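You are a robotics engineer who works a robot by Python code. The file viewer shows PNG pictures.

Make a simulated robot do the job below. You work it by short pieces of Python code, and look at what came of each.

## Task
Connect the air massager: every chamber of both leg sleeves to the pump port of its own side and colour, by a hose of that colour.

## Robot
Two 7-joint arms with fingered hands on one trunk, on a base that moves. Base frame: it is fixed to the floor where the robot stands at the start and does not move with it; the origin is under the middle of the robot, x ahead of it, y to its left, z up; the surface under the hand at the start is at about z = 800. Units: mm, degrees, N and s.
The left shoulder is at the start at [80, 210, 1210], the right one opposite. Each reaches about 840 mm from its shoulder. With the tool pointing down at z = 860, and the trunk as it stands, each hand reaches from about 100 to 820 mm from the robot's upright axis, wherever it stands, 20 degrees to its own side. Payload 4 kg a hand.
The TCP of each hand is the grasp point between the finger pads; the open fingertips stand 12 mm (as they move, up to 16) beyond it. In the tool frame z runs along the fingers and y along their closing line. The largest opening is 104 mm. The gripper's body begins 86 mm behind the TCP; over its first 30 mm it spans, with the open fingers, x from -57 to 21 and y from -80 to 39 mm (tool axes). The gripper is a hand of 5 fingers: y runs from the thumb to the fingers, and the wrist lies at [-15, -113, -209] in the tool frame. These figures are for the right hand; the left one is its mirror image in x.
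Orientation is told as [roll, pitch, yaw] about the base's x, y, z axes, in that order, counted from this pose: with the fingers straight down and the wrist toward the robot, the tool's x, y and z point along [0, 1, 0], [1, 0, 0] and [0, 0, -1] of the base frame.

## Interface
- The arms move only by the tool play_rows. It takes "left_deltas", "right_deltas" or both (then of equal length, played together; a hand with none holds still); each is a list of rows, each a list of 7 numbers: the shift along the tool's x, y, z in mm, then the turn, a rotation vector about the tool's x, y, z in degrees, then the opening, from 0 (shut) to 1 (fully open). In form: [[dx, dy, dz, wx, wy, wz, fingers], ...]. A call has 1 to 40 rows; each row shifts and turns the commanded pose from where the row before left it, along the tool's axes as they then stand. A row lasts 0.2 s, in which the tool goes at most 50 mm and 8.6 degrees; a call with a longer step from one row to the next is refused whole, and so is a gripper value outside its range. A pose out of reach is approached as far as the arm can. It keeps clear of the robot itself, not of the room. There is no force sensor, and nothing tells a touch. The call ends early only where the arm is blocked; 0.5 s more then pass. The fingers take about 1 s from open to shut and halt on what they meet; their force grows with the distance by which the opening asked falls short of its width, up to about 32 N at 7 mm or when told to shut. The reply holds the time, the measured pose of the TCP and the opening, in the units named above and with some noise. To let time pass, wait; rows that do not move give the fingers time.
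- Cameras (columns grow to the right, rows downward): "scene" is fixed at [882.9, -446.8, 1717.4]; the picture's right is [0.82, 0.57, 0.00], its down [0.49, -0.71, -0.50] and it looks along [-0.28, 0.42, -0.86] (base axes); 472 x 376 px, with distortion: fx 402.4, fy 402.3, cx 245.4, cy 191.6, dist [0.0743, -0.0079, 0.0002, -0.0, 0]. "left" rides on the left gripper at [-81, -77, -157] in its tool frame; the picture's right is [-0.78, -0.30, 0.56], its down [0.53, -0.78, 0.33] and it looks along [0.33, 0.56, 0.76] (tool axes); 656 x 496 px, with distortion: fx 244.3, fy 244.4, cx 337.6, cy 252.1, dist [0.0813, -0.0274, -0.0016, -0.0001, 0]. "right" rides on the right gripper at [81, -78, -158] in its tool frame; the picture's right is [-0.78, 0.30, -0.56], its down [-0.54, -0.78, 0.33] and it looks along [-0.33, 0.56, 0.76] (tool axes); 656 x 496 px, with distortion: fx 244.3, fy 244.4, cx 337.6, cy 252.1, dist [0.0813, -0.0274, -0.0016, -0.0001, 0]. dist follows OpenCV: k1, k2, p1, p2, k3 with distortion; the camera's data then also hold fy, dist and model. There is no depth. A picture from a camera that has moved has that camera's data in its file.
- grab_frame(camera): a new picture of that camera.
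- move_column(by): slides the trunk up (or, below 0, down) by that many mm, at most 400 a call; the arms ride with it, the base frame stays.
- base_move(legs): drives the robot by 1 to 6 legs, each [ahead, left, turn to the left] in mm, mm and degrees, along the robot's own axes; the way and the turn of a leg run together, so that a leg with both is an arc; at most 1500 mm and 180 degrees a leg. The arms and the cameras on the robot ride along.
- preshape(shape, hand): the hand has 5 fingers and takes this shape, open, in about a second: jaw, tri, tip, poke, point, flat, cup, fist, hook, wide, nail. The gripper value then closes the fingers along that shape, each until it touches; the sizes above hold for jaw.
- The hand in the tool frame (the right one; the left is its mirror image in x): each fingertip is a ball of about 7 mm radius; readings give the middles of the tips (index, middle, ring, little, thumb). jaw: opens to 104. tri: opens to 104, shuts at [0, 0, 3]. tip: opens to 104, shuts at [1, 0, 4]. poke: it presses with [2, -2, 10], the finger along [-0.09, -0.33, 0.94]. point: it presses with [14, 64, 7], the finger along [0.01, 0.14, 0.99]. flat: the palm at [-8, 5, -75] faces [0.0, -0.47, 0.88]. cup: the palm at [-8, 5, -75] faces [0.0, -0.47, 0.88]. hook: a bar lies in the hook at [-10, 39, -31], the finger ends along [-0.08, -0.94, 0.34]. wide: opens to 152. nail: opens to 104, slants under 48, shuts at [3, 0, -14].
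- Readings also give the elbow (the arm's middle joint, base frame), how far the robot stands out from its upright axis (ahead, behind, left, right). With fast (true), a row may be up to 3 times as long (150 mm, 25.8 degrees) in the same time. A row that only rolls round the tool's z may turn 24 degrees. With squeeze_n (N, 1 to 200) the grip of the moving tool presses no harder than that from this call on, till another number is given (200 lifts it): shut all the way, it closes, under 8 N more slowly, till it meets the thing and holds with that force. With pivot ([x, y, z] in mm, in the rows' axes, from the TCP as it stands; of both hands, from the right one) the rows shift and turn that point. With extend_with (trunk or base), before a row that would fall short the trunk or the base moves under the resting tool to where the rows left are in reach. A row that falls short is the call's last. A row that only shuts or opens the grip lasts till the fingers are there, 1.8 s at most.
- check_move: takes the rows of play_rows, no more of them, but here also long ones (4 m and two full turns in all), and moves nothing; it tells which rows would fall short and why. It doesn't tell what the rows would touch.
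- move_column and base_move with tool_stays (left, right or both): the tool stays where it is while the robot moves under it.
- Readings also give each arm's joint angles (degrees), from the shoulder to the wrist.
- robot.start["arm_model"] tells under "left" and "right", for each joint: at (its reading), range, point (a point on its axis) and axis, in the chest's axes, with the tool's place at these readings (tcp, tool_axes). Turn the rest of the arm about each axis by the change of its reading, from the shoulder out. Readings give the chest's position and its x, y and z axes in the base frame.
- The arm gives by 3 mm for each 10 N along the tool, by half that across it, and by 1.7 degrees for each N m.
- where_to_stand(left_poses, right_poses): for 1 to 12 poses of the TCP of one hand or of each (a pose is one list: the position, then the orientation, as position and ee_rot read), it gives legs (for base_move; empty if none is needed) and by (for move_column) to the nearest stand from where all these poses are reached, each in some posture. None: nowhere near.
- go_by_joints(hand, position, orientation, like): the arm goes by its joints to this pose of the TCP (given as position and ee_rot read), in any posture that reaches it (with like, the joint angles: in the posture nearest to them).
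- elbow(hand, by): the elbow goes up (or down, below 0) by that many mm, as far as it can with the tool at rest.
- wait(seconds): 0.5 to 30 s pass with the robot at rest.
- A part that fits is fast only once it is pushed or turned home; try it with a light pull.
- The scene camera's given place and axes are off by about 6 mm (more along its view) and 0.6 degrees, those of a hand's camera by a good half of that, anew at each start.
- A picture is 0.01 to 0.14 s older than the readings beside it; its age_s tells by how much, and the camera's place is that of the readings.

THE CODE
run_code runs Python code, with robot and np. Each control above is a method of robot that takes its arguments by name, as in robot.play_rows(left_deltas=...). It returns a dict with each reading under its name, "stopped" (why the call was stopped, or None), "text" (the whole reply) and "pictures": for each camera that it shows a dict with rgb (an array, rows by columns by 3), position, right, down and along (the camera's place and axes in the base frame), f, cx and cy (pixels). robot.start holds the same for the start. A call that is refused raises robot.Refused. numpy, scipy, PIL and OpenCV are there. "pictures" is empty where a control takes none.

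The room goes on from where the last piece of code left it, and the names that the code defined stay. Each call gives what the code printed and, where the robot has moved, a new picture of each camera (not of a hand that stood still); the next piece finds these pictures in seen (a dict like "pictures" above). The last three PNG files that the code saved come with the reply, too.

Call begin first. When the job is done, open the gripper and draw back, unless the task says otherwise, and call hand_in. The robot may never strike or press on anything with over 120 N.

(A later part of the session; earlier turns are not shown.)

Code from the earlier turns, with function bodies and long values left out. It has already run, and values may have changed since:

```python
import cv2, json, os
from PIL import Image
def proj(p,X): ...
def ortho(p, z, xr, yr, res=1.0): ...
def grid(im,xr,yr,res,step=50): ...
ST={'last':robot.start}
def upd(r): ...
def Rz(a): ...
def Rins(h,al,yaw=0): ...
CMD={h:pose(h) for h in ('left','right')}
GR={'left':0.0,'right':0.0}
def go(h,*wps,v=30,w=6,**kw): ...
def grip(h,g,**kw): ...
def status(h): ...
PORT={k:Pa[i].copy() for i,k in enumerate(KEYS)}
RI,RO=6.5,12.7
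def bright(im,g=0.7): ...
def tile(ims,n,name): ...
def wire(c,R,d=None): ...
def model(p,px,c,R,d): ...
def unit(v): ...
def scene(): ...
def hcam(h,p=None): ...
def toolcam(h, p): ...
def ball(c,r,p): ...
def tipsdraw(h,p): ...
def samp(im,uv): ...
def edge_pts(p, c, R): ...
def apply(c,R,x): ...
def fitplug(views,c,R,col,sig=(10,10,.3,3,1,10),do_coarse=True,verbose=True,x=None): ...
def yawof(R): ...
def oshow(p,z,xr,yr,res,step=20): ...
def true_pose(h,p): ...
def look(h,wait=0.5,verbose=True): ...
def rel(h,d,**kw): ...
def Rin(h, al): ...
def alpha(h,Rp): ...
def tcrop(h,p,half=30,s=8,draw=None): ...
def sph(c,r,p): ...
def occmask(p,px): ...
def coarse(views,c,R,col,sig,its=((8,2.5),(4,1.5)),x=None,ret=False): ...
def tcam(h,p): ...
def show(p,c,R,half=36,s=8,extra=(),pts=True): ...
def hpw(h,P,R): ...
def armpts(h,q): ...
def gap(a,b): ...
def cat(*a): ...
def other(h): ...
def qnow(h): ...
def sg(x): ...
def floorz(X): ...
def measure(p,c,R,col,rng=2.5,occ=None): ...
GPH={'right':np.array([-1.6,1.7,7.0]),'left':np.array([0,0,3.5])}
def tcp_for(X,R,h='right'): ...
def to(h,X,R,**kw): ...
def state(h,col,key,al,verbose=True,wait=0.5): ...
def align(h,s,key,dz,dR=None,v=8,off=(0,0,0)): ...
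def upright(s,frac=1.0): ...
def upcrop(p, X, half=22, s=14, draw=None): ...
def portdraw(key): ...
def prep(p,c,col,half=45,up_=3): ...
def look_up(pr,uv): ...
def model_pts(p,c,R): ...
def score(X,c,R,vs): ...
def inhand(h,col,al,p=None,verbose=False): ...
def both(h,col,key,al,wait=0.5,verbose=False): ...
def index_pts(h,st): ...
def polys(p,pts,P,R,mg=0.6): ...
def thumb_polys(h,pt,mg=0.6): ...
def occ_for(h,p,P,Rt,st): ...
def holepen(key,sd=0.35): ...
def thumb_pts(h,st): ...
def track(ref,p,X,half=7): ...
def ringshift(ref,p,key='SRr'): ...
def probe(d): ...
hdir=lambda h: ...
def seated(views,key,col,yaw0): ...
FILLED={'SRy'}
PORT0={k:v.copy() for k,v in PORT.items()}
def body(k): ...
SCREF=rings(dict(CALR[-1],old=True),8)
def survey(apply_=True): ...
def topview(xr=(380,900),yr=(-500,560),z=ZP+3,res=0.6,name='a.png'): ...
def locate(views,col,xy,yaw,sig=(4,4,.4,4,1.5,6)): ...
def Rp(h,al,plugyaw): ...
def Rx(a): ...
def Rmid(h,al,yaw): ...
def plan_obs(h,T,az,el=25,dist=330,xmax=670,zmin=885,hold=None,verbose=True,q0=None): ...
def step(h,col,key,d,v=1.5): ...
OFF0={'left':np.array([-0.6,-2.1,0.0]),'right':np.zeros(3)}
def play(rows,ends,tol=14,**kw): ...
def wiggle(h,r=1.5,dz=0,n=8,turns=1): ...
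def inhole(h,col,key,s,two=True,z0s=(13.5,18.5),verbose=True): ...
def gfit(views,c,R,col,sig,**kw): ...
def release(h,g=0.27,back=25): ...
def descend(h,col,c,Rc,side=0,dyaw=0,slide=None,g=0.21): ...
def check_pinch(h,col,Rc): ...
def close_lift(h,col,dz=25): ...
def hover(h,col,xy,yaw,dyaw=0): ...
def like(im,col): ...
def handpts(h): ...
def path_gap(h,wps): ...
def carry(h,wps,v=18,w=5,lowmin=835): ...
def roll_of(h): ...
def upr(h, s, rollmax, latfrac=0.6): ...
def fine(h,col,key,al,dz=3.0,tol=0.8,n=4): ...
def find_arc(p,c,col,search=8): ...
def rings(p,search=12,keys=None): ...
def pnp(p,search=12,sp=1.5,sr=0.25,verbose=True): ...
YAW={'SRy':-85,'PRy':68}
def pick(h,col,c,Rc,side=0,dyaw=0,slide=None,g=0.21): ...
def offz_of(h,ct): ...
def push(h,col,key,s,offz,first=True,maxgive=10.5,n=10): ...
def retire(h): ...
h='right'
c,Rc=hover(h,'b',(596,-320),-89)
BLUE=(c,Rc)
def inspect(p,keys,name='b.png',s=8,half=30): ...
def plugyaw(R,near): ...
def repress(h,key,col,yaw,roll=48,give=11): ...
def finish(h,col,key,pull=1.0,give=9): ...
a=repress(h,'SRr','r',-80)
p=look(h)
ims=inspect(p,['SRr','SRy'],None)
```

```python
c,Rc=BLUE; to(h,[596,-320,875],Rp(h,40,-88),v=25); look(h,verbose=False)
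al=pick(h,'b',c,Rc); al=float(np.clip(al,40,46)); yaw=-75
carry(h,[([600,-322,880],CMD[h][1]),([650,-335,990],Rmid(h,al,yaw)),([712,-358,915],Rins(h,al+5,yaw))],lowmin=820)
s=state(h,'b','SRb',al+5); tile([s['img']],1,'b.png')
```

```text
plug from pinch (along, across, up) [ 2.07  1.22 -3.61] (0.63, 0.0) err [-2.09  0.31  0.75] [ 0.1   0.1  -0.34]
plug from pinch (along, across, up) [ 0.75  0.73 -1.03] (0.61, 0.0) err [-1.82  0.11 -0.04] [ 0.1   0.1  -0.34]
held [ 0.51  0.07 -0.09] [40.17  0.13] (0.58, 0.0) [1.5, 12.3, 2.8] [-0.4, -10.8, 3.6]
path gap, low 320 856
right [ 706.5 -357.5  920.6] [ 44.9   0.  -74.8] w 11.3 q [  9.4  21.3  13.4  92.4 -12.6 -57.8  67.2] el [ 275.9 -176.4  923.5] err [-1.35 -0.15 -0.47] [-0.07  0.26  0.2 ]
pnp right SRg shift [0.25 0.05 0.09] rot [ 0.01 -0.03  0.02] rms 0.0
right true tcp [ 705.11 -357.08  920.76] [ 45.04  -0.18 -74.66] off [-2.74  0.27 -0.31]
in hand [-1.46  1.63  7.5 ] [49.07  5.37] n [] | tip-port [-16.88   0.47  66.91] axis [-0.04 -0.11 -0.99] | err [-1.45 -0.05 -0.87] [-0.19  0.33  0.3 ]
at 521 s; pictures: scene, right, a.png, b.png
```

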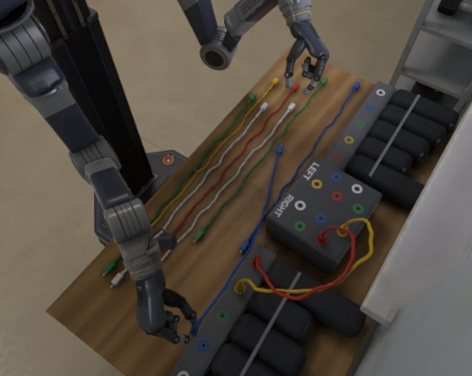

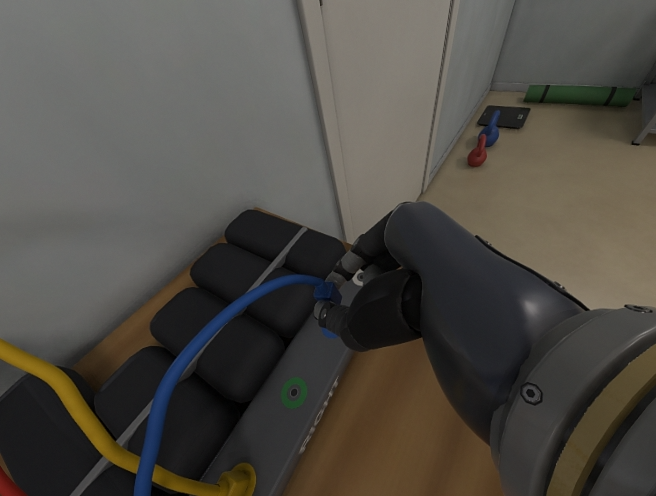

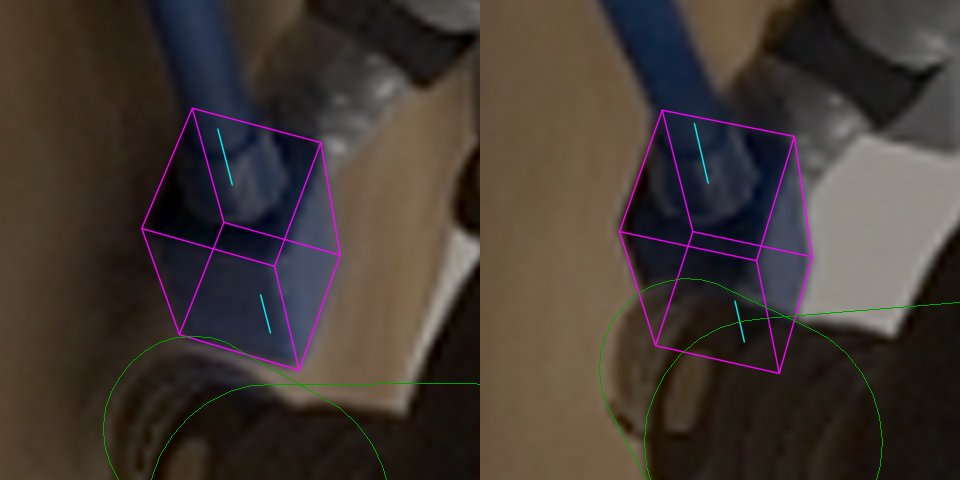

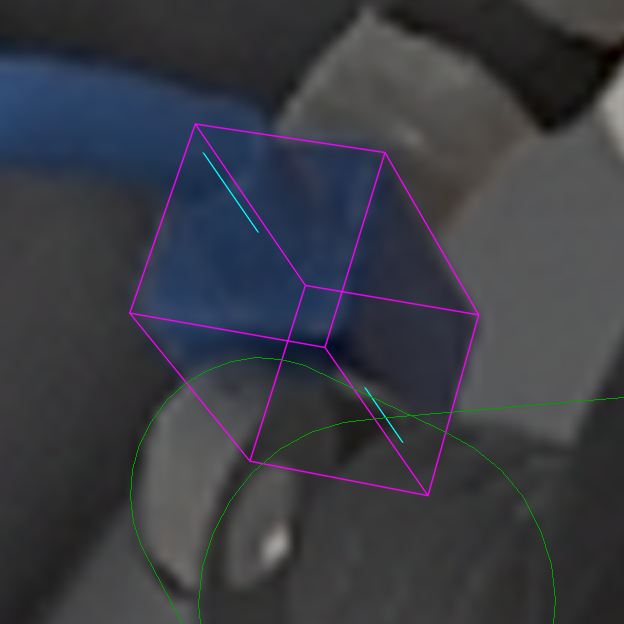

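```python
def approach(h,col,key,s,rollmax,obs):
    s=state(h,col,key,s['al'],verbose=False)
    align(h,s,key,24,upr(h,s,rollmax),v=10); s=state(h,col,key,s['al'])
    o=other(h); Po,Ro=plan_obs(o,PORT[key]+[0,0,12],**obs); g,low=path_gap(o,[(Po,Ro)]); print('observer path',g,low); assert g>35 and low>860
    go(o,(Po,Ro),v=30)
    s=state(h,col,key,s['al'],verbose=False); align(h,s,key,14,upr(h,s,rollmax),v=8); s=state(h,col,key,s['al'],verbose=False); ST['ct']=s['ct']; ST['oz']=offz_of(h,s['ct'])
    s=fine(h,col,key,s['al']); status(h); print('offz',ST['oz'],offz_of(h,s['ct']),'roll',roll_of(h)); tile(s['imgs'],3,'a.png'); return s
s=approach(h,'b','SRb',s,58,dict(az=122,el=26,dist=380,xmax=640,zmin=955))
```

```text
in hand [-2.05  1.63  7.29] [59.04  6.1 ] n [] | tip-port [-21.06  -0.97  67.24] axis [-0.2  -0.17 -0.96] | err [-1.45 -0.05 -0.77] [-0.19  0.33  0.3 ]
pnp right SRg shift [-0.26 -1.16 -0.3 ] rot [ 0.09  0.09 -0.04] rms 0.0
right true tcp [ 719.51 -359.83  877.03] [ 57.72   3.95 -74.51] off [-3.72  0.04 -0.68]
in hand [-2.62  1.63  7.26] [63.17  8.11] n [] | tip-port [-2.81 -1.35 23.31] axis [-0.07 -0.1  -0.99] | err [-2.33  1.17 -0.31] [0.07 0.24 0.19]
obs left [618. -26. 973.] [ 16. -26. -26.] q [-11.  28. -43. 101. -24. -73.  27.] cost 11.8 dist 454 az 135 el 29 gap 125 low 953
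observer path 125 1019
in hand [-2.65  1.63  7.18] [66.27  7.01] n [] | tip-port [-2.85 -1.9  20.84] axis [-0.13 -0.09 -0.99] | err [-2.53  0.27 -2.61] [0.16 0.27 0.19]
in hand [-2.65  1.64  6.84] [69.5   6.61] n [] | tip-port [-2.18 -0.88 16.28] axis [-0.19 -0.08 -0.98] | err [-1.14  0.47 -0.84] [-0.02  0.23  0.2 ]
in hand [-2.56  1.64  6.84] [69.69  6.8 ] n [] | tip-port [-2.16 -0.95 16.38] axis [-0.19 -0.08 -0.98] | err [-1.14  0.47 -0.84] [0.01 0.14 0.19]
in hand [-2.73  1.63  6.48] [70.55  8.2 ] n [] | tip-port [-0.26 -0.62  6.53] axis [-0.2  -0.11 -0.97] | err [-1.    0.42 -0.65] [-0.02  0.23  0.2 ]
in hand [-2.56  1.64  6.61] [71.18  6.97] n [] | tip-port [-0.84  1.78  3.79] axis [-0.21 -0.09 -0.97] | err [-2.37  3.1   1.27] [0.01 0.14 0.19]
in hand [-2.33  1.67  6.92] [76.89  6.26] n [] | tip-port [-0.74 -0.31  1.47] axis [-0.31 -0.11 -0.94] | err [-2.31  0.58  0.56] [0.01 0.14 0.19]
in hand [-2.46  1.65  6.96] [79.95  5.52] n [] | tip-port [-2.07 -0.38  4.35] axis [-0.36 -0.11 -0.93] | err [-2.54  0.97 -0.57] [-0.02  0.23  0.2 ]
right [ 727.8 -357.7  856.7] [ 57.7   5.5 -74.4] w 10.9 q [ 10.7  17.   15.5  79.6  -1.3 -34.7  70.3] el [ 252.2 -177.   919.3] err [-2.54  0.97 -0.57] [-0.02  0.23  0.2 ]
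offz -0.7952859286533362 -0.6995133868828708 roll 57.930441087049665
at 554 s; pictures: scene, right, left, a.png
```

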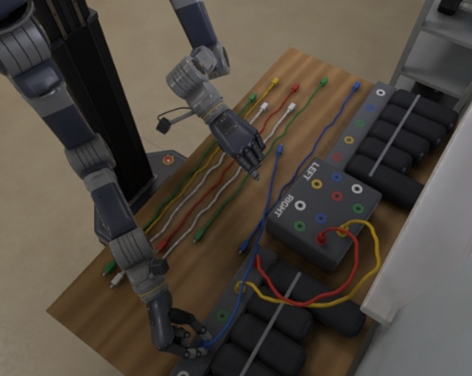

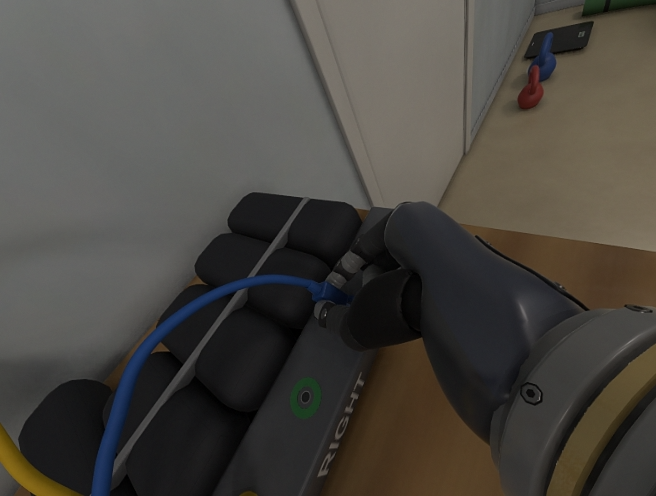

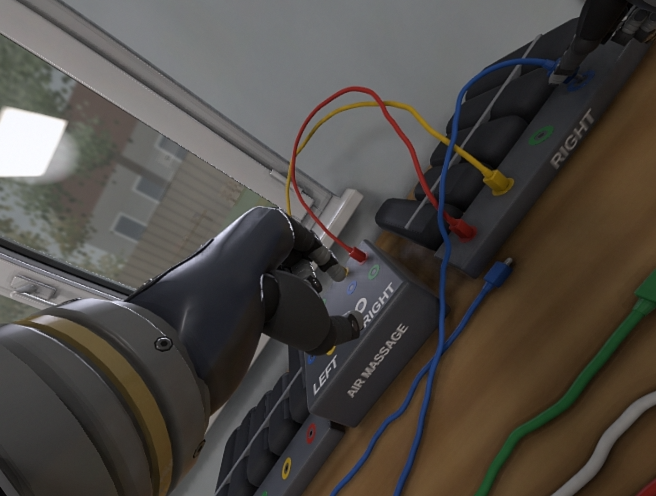

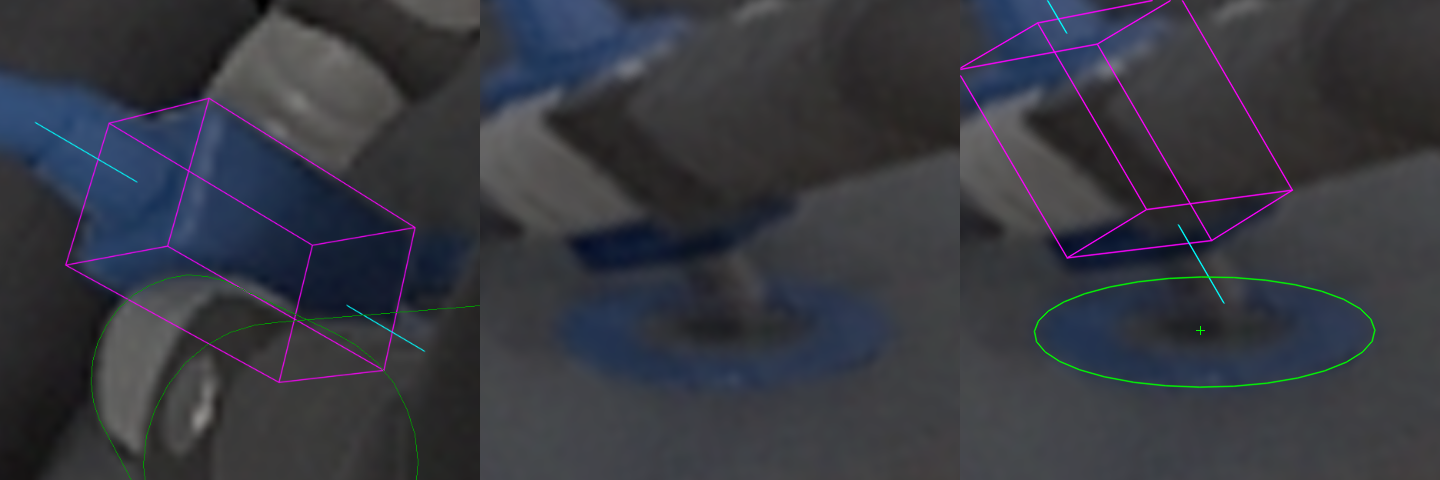

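```python
print(ST['last']['right_fingertips'],ST['last']['right_width'])
grip(h,0,squeeze_n=30); grip(h,0,squeeze_n=200); upd(robot.wait(seconds=0.5)); print(ST['last']['right_fingertips'],ST['last']['right_width'])
s=both(h,'b','SRb',80); ims=s['imgs']
rel(h,np.r_[-s['d'][:2]+0.6*s['Rw'][:2,0]*-1,-s['d'][2]+1.5],v=4); rel(h,[0,0,-4.5],v=2)
s=both(h,'b','SRb',82); ims+=s['imgs']; print('centre',s['cw']-PORT['SRb'],'give',s['P']-CMD[h][0]-OFF0[h])
tile(ims,3,'a.png')
```

```text
[[1.5, 12.3, 2.8], [-8.9, -1.9, -59.0], [-24.6, -4.9, -64.4], [-36.8, -4.5, -69.9], [-0.5, -11.3, 3.8]] 10.9
[[1.5, 12.3, 2.8], [-8.9, -1.9, -59.0], [-24.6, -4.9, -64.4], [-36.8, -4.5, -69.9], [-0.5, -11.3, 3.8]] 11.1
in hand [-2.87  1.66  6.79] [81.4   6.58] n [] | tip-port [-2.75 -0.98  4.35] axis [-0.38 -0.13 -0.92] | err [-2.44  1.07 -0.47] [0.01 0.14 0.19]
in hand [-1.59  1.7   5.84] [84.19  5.56] n [] | tip-port [-0.6   0.1   0.85] axis [-0.42 -0.13 -0.9 ] | err [-1.62  0.81  1.97] [-0.03 -0.08  0.18]
centre [ 8.95  3.08 21.23] give [0.29 0.24 1.85]
at 559 s; pictures: scene, right, a.png
```

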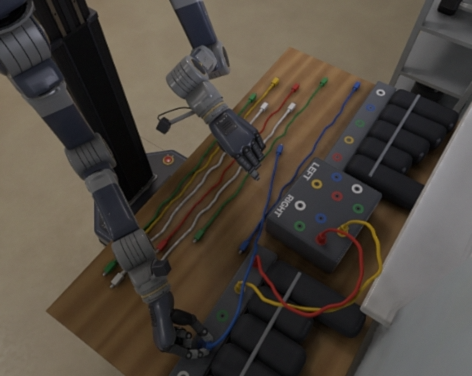

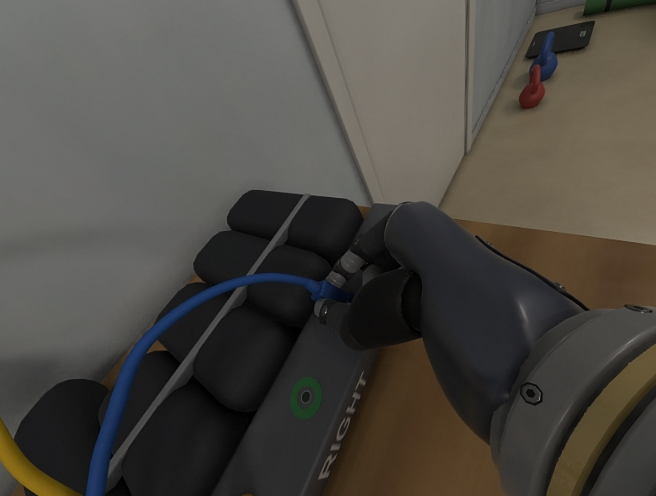

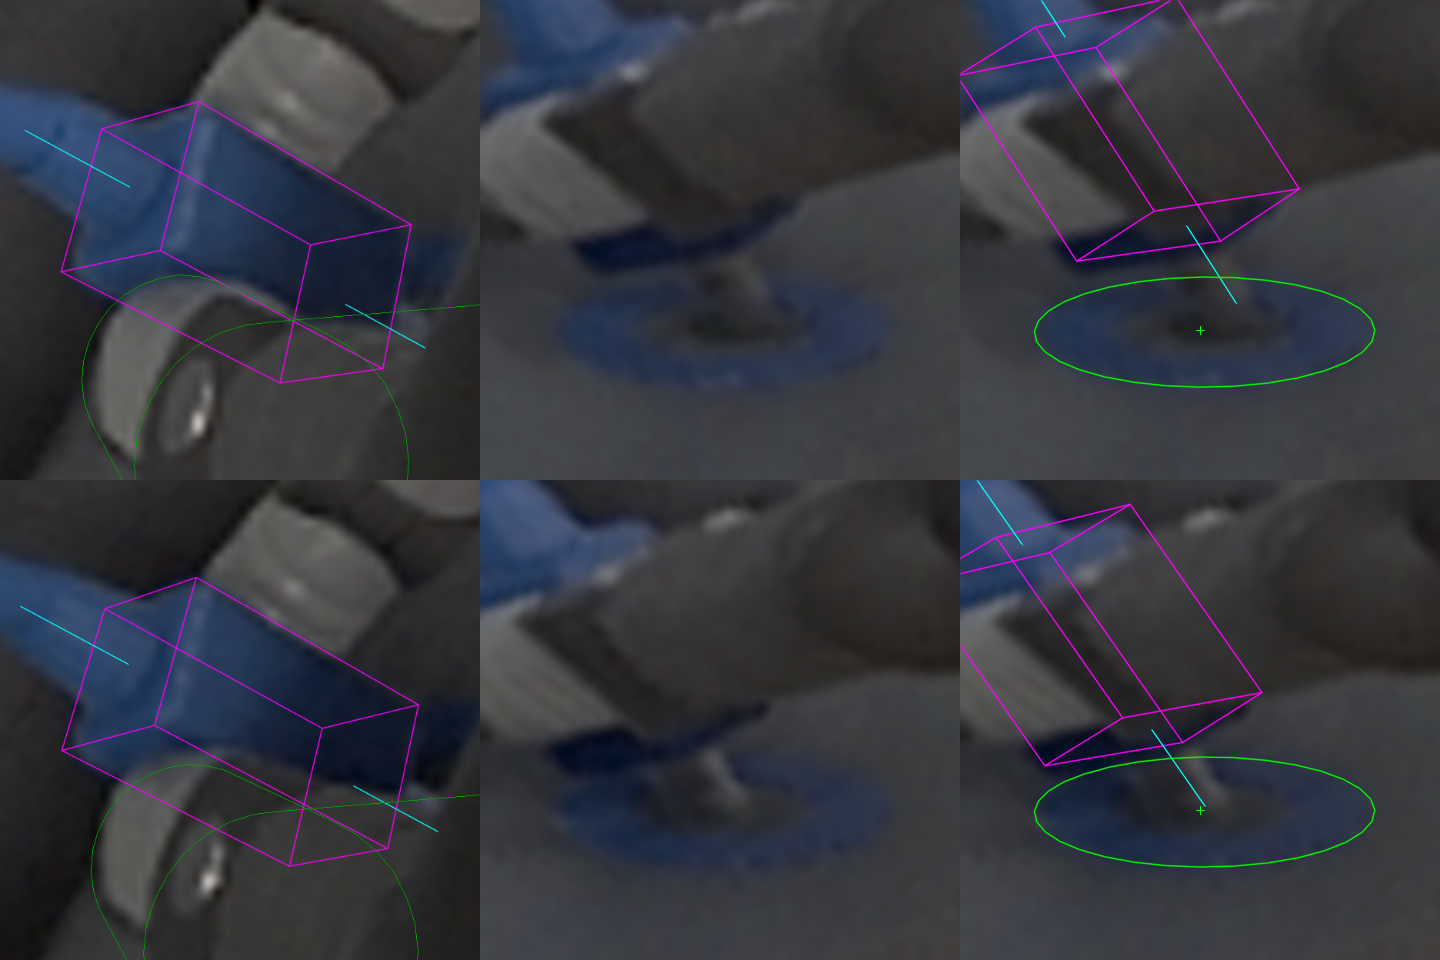

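```python
ims=[]
for i in range(3):
    cxy=(s['cw']-PORT['SRb'])[:2]; k=1/(3-i)
    rel(h,np.r_[-k*cxy,0.2],v=1.5); s=both(h,'b','SRb',s['al']-7); ims+=s['imgs']; print('centre',s['cw']-PORT['SRb'],'give',s['P']-CMD[h][0]-OFF0[h])
    if np.linalg.norm(s['d'][:2])>3.5: break
tile(ims,3,'a.png')
```

```text
in hand [-1.36  1.7   5.87] [80.09  5.8 ] n [] | tip-port [-0.84  0.14  0.92] axis [-0.36 -0.12 -0.93] | err [0.26 2.04 1.57] [-0.03 -0.08  0.38]
centre [ 7.24  2.79 21.97] give [1.41 0.95 2.21]
in hand [-1.82  1.67  6.37] [81.01  0.89] n [] | tip-port [-4.01  0.86  1.71] axis [-0.39 -0.04 -0.92] | err [0.88 1.93 1.67] [-0.01 -0.18  0.47]
centre [ 4.92  1.7  22.57] give [2.56 1.11 3.25]
at 562 s; pictures: scene, right, a.png
```

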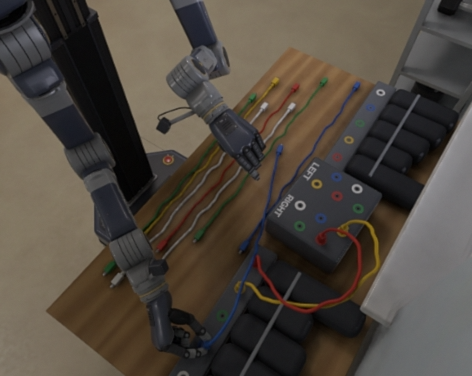

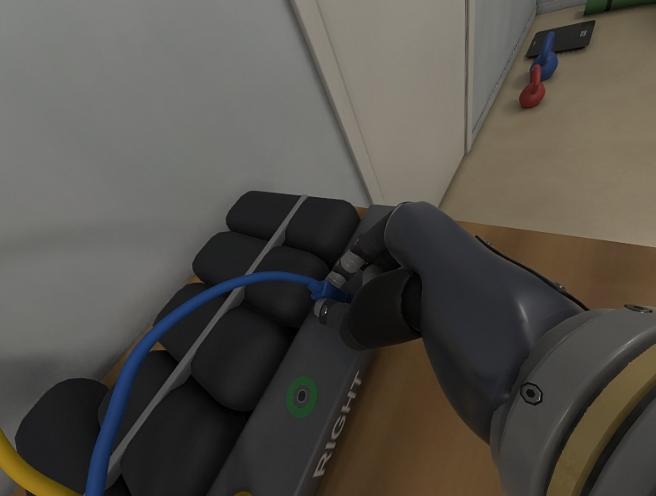

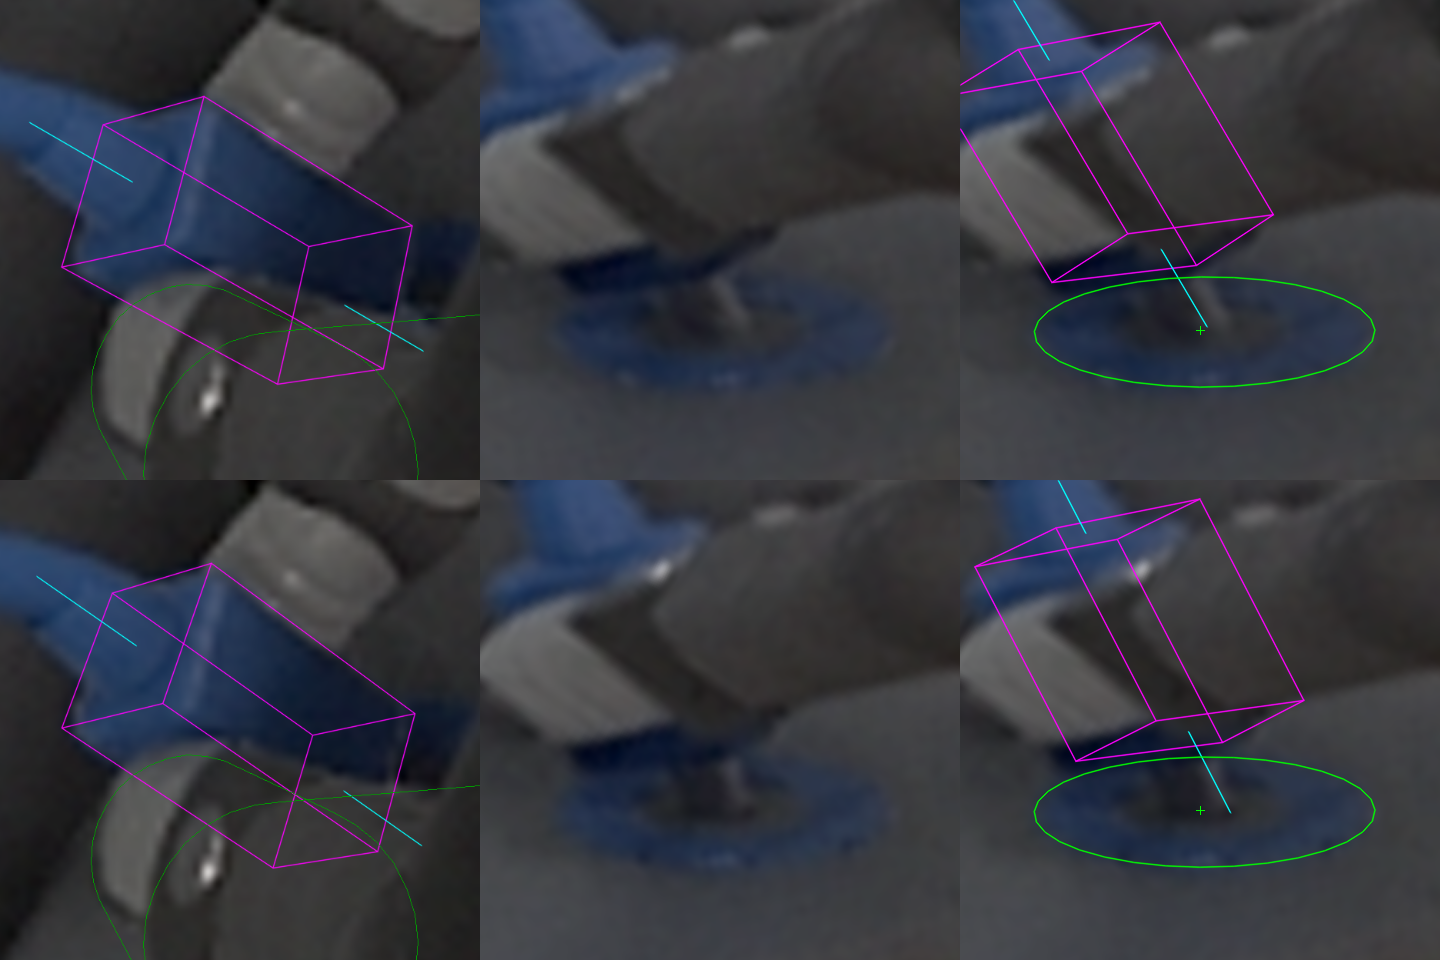

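```python
s=step(h,'b','SRb',[-4.5,-1.6,0]); ims=s['himgs']
c=(s['hc']-PORT['SRb'])[:2]
s=step(h,'b','SRb',np.r_[-np.clip(c,-3,3),-0.5]); ims+=s['himgs']
tile(ims,3,'a.png')
```

```text
in hole: gap 7.7 centre [3.75 0.57] in hand [-2.4  2.1  8.2] cands [(0.403, 7.7), (0.314, 2.4)]
   pinch-port [ 3.09  0.67 21.56] give [4.58 1.51 2.37]
  (dropped PRg 0.7 px)
in hole: gap 8.2 centre [3.08 0.1 ] in hand [-3.    2.61  9.45] cands [(0.373, 8.2), (0.306, 2.0)]
   pinch-port [ 1.59  0.38 23.3 ] give [6.07 1.78 4.6 ]
at 565 s; pictures: scene, right, a.png
```

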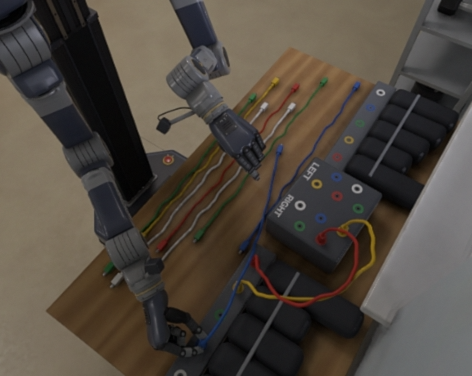

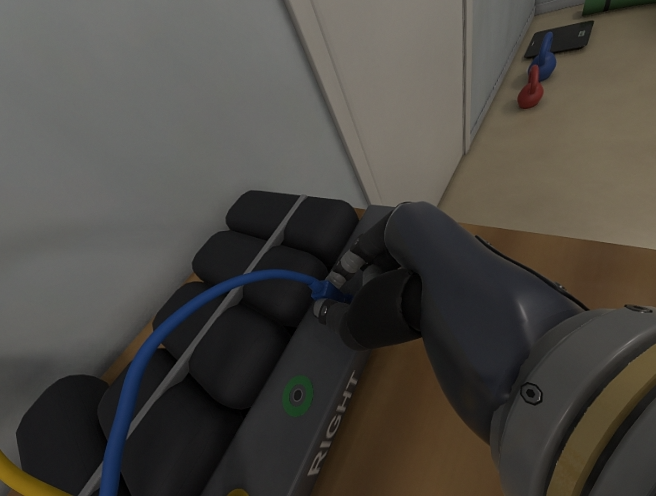

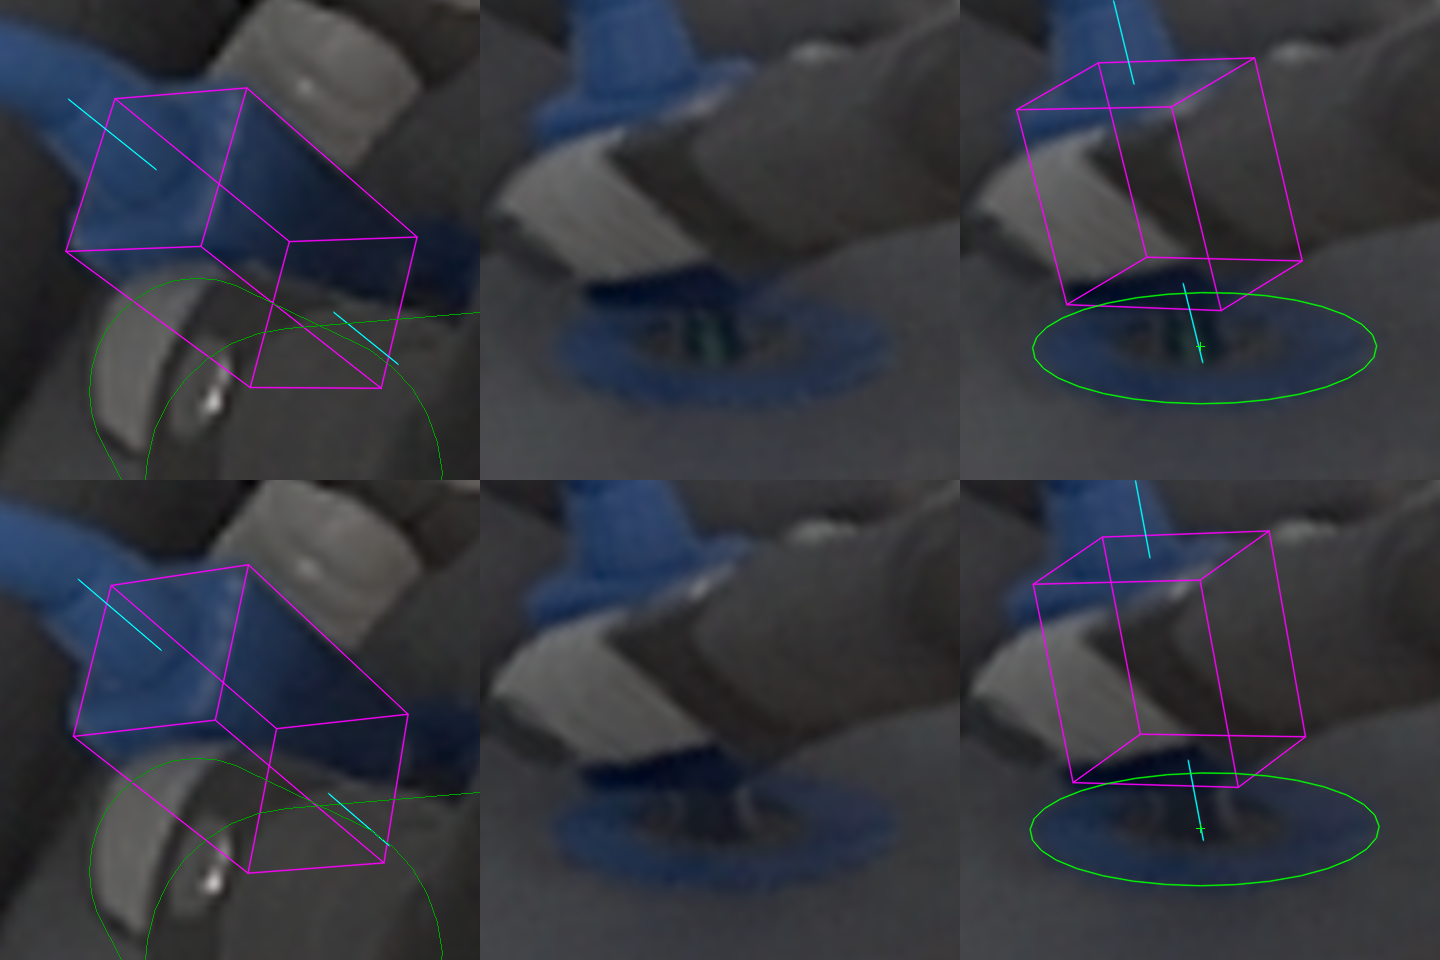

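```python
import inspect as _insp
print({k:PORT[k].round(1) for k in PORT if k.startswith('SR')})
p=survey(apply_=False)
xr=(600,900); yr=(-520,-80)
Image.fromarray(bright(grid(ortho(p,PORT['SRb'][2],xr,yr,0.4),xr,yr,0.4))).save('a.png')
pr=hcam('right'); pl=hcam('left')
Image.fromarray(np.hstack([bright(pr['rgb']),bright(pl['rgb'])])).save('b.png')
```

```text
{'SRr': array([ 718.1, -150.2,  825.4]), 'SRy': array([ 720.6, -220.2,  825.3]), 'SRg': array([ 723. , -290.3,  825.3]), 'SRb': array([ 725.6, -360.5,  825. ]), 'SRw': array([ 728.1, -430.8,  824.8])}
P PLw(-0.0,-0.1) PLg(-0.1,-0.0) PLr(-0.1,-0.0) PLb(-0.0,-0.1) PLy(-0.0,-0.1) PRb(-0.1,-0.0) PRg(-0.1,0.0) PRw(-0.1,-0.0)
SL SLw(-0.0,-0.1)
SR
at 565 s; pictures: a.png, b.png
```

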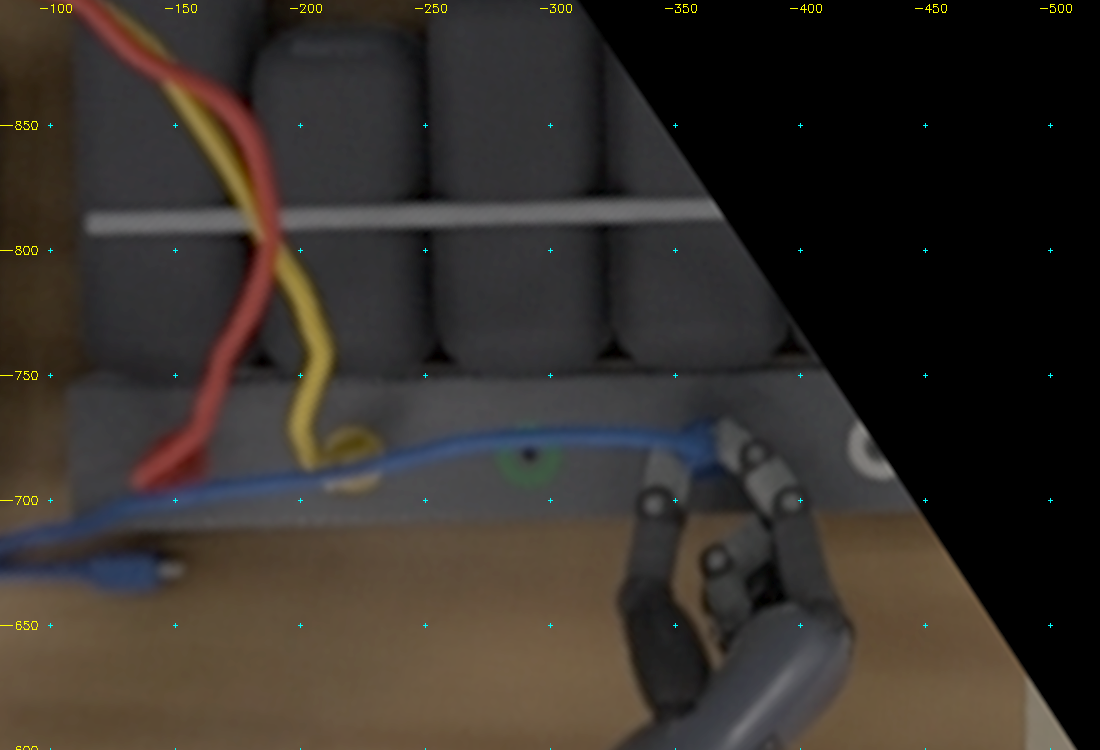

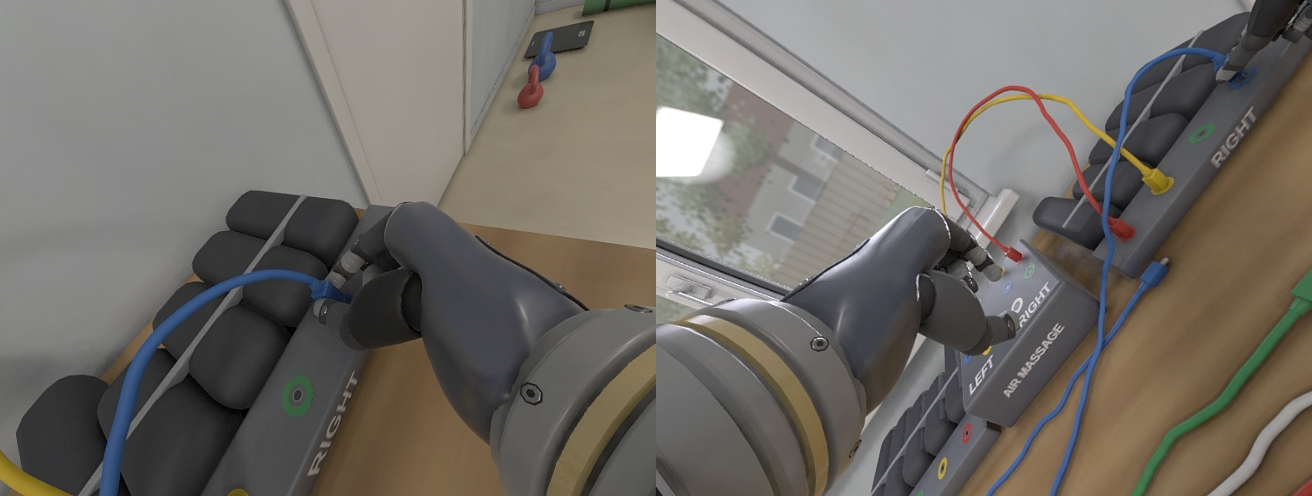

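```python
print({k:(SCREF[k]['xy']-PORT0[k][:2]).round(1) for k in SCREF if k.startswith('SR')})
print({k:PORT0[k].round(1) for k in PORT if k.startswith('SR')})
def setbody(b,key,xy,turn):
    # place body b so that port key is at xy, turned by 'turn' from PORT0
    R2_=Rz(turn)[:2,:2]; a=PORT0[key][:2].copy()
    for k in PORT:
        if body(k)==b: PORT[k][:2]=R2_@(PORT0[k][:2]-a)+np.array(xy)
d=PORT0['SRw']-PORT0['SRr']; th0=np.degrees(np.arctan2(d[0],-d[1])); print('th0',th0)
setbody('SR','SRg',(718.4,-291.6),1.45-th0)
print({k:PORT[k].round(1) for k in PORT if k.startswith('SR')})
im=bright(grid(ortho(p,PORT['SRb'][2],(680,760),(-460,-110),0.2),(680,760),(-460,-110),0.2)).copy()
for k in PORT:
    if k.startswith('SR'): cv2.circle(im,(int((-110-PORT[k][1])/0.2),int((760-PORT[k][0])/0.2)),int(RO/0.2),(0,255,0),1)
Image.fromarray(im).save('b.png')
h='right'
s=both(h,'b','SRb',60,wait=0.5,verbose=True)
s=inhole(h,'b','SRb',s)
print('pinch-port',s['P']+s['Rt']@GPH[h]-PORT['SRb'],'give',s['P']-CMD[h][0]-OFF0[h],'axis',s['hR'][:,0])
tile(s['imgs']+s['himgs'],3,'a.png'); status(h)
```

```text
{'SRr': array([-0.1, -0.2]), 'SRy': array([-0.,  0.]), 'SRg': array([-0.1, -0.2]), 'SRb': array([-0.2, -0.1])}
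{'SRr': array([ 720.1, -147.7,  825.4]), 'SRy': array([ 721.8, -217.8,  825.3]), 'SRg': array([ 723.6, -287.9,  825.3]), 'SRb': array([ 725.5, -358.1,  825. ]), 'SRw': array([ 727.3, -428.4,  824.8])}
th0 1.4694862426439546
{'SRr': array([ 715. , -151.4,  825.4]), 'SRy': array([ 716.7, -221.5,  825.3]), 'SRg': array([ 718.4, -291.6,  825.3]), 'SRb': array([ 720.3, -361.8,  825. ]), 'SRw': array([ 722.1, -432.1,  824.8])}
pnp right SRg shift [-0.28 -0.06 -0.18] rot [-0.01  0.03 -0.02] rms 0.0
right true tcp [ 718.71 -361.14  851.49] [ 58.13   5.41 -74.26] off [-0.51  1.06  1.67]
in hand [-0.79  1.65  6.83] [63.47  6.28] n [] | tip-port [ 2.02  0.04 -0.52] axis [-0.08 -0.04 -1.  ] | err [0.38 2.8  1.47] [ 0.05 -0.37  0.25]
pnp left PRg SLr SLy SRg PRr~ PRb~ PRw~ SRr~ SRy~ SRb~ shift [-3.18 -0.33 -0.29] rot [ 0.05  0.17 -0.08] rms 0.13
left true tcp [616.33 -29.49 972.86] [ 16.42 -26.17 -26.39] off [-1.51 -3.95  0.26]
in hole: gap 7.9 centre [3.81 0.93] in hand [-2.29  1.79  7.6 ] cands [(0.401, 7.9), (0.312, 2.7)]
pinch-port [ 3.67  0.9  21.31] give [2.85 1.02 2.64] axis [-0.17 -0.04 -0.98]
right [ 719.6 -359.4  851.3] [ 58.3   5.4 -74.3] w 9.2 q [ 11.4  15.3  15.5  80.5   0.8 -33.6  68.7] el [ 245.6 -177.5  913.6] err [0.38 2.8  1.47] [ 0.05 -0.37  0.25]
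at 566 s; pictures: scene, b.png, a.png
```

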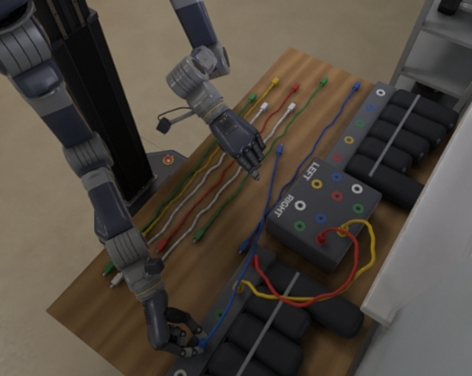

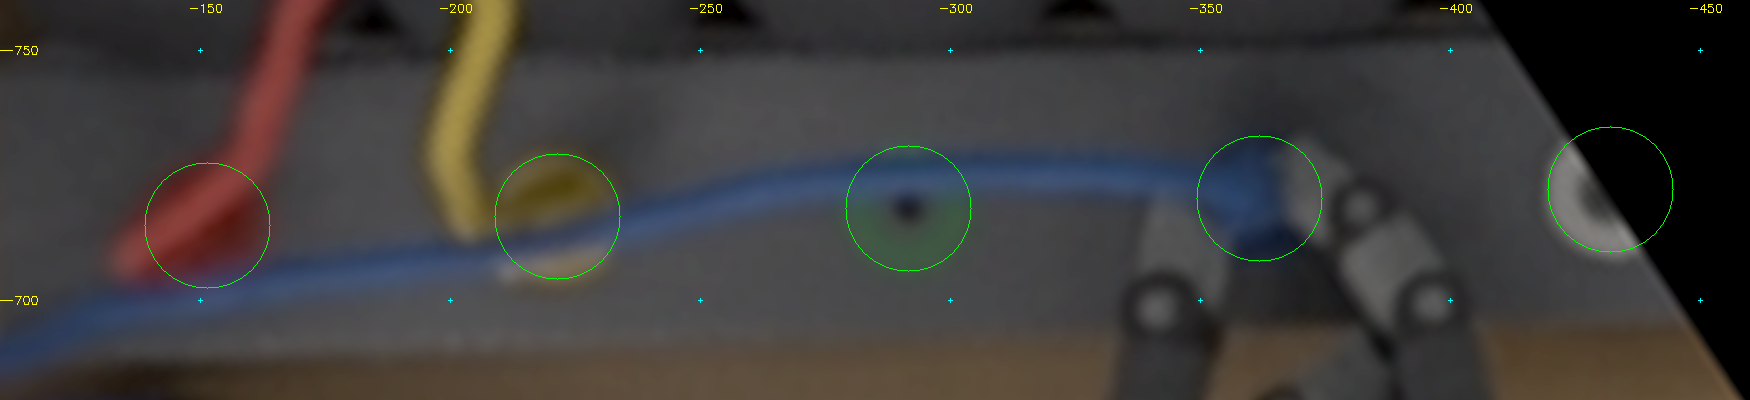

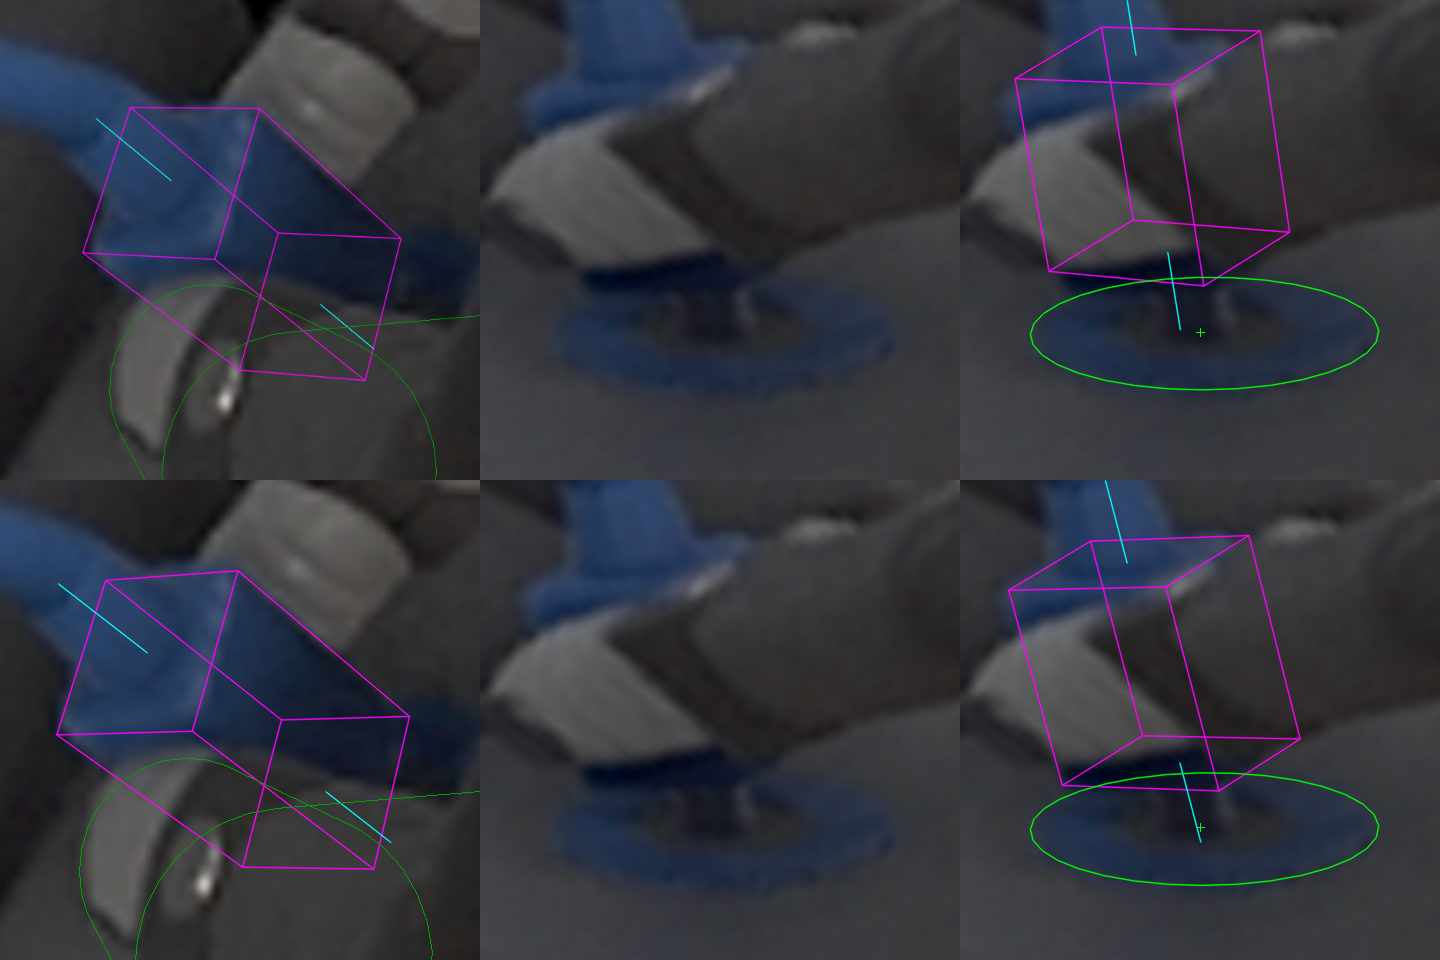

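```python
s=step(h,'b','SRb',[-1.0,-0.6,-3.5],v=2); i1=s['himgs']; print(s['hR'][:,0])
s=step(h,'b','SRb',[-1.2,-0.3,-2.0],v=2); print(s['hR'][:,0])
tile(i1+s['himgs'],3,'a.png'); status(h)
```

```text
in hole: gap 7.5 centre [3.4 0.5] in hand [-2.33  1.98  8.23] cands [(0.404, 7.5), (0.321, 2.3)]
   pinch-port [ 2.72  0.48 21.27] give [2.86 1.22 6.07]
[-0.16 -0.03 -0.99]
in hole: gap 7.5 centre [2.63 0.09] in hand [-1.53  1.81  7.81] cands [(0.39, 7.5), (0.39, 7.4)]
   pinch-port [ 1.91 -0.04 20.35] give [3.23 1.02 7.12]
[-0.12 -0.01 -0.99]
right [ 718.2 -359.8  850.9] [ 58.7   5.1 -74.1] w 9.9 q [ 11.6  14.9  15.5  80.1   1.4 -32.3  68.2] el [ 245.3 -175.9  915.1] err [1.18 3.3  6.57] [-0.13 -0.83  0.41]
at 568 s; pictures: scene, a.png
```

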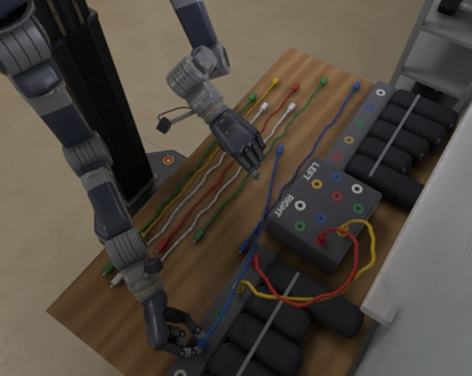

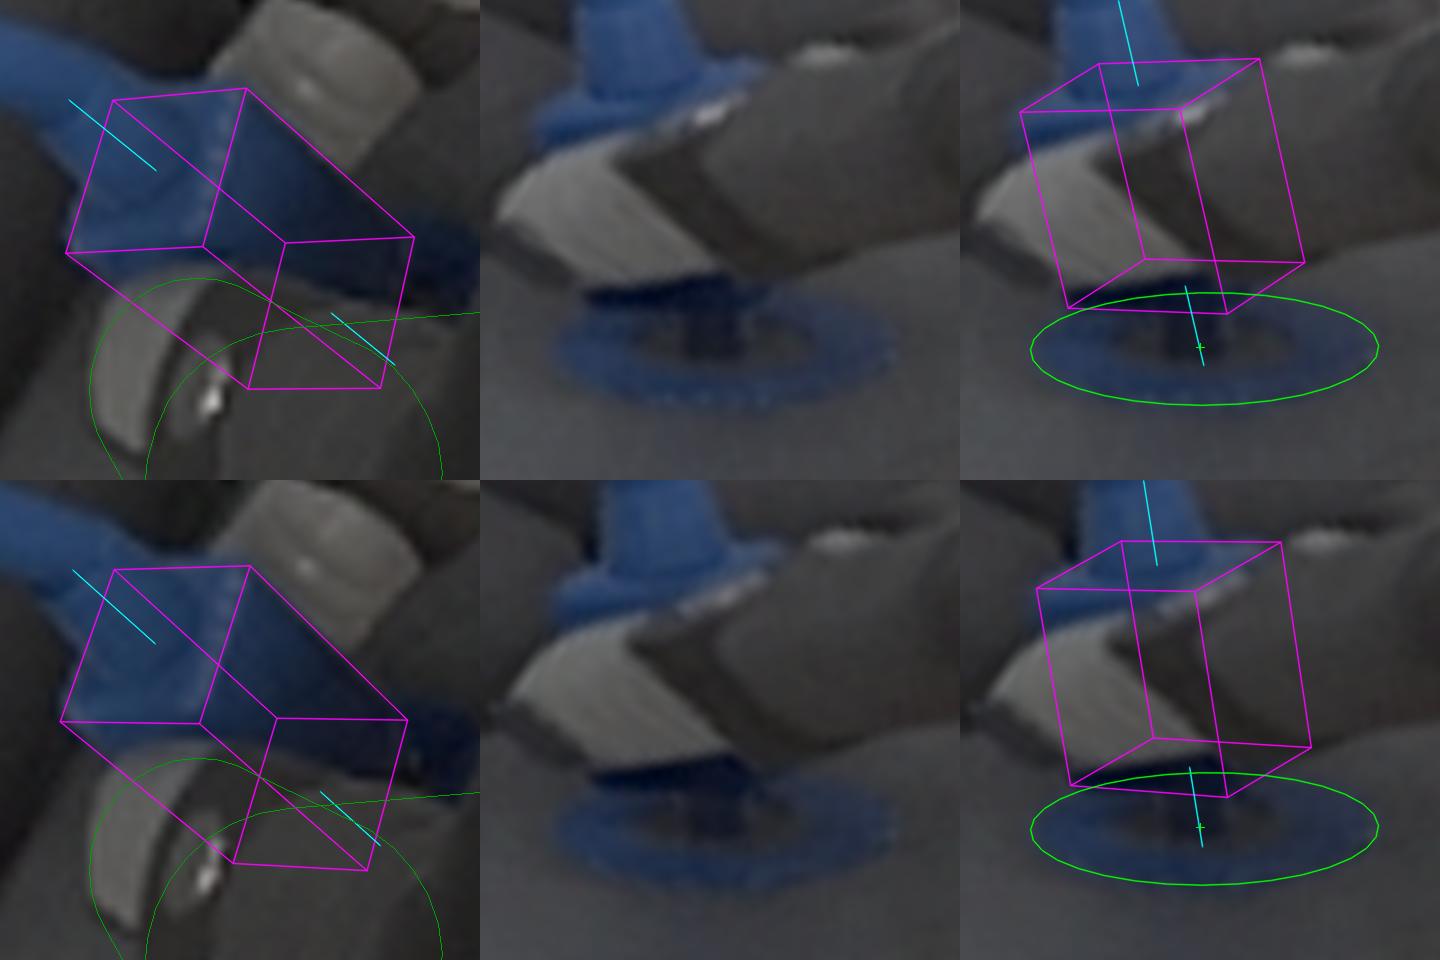

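```python
s=step(h,'b','SRb',[-1.5,0,-1.0],v=2); print(s['hR'][:,0])
s=push(h,'b','SRb',s,ST['oz'],first=False); status(h)
```

```text
in hole: gap 6.2 centre [ 1.8  -0.17] in hand [-1.87  2.14  8.48] cands [(0.385, 6.2), (0.385, 6.2)]
   pinch-port [ 0.62 -0.13 19.69] give [3.43 0.93 7.46]
[-0.09  0.01 -1.  ]
in hole: gap 6.7 centre [ 0.49 -0.08] in hand [-0.04  2.17  7.69] cands [(0.397, 6.7), (0.396, 6.3)]
   pinch-port [-1.01  0.07 18.23] give [3.07 1.02 7.  ]
   depth by hand: gap 4.9
in hole: gap 5.8 centre [ 0.85 -0.05] in hand [0.1  2.1  7.48] cands [(0.396, 5.8), (0.396, 5.8)]
   pinch-port [-0.52  0.08 17.1 ] give [3.88 0.98 9.35]
   depth by hand: gap 3.8
in hole: gap 2.4 centre [ 0.03 -0.22] in hand [-0.    2.14  8.05] cands [(0.391, 2.4), (0.391, 1.9)]
   pinch-port [-1.78 -0.2  14.11] give [3.24 0.65 7.59]
   depth by hand: gap 0.8
in hole: gap 0.9 centre [ 0.46 -0.39] in hand [-0.61  2.95  9.33] cands [(0.394, 0.9), (0.392, 1.3)]
   pinch-port [-2.29  0.1  13.83] give [ 2.71  0.95 10.19]
   depth by hand: gap 0.5
HOME
right [ 715.6 -361.   844.3] [ 58.9   5.  -74.3] w 10.0 q [ 11.6  14.   15.6  79.6   1.8 -30.8  68. ] el [ 237.7 -174.   913.8] err [2.28 1.89 9.58] [-0.18 -1.05  0.19]
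at 574 s; pictures: scene, right, a.png
```

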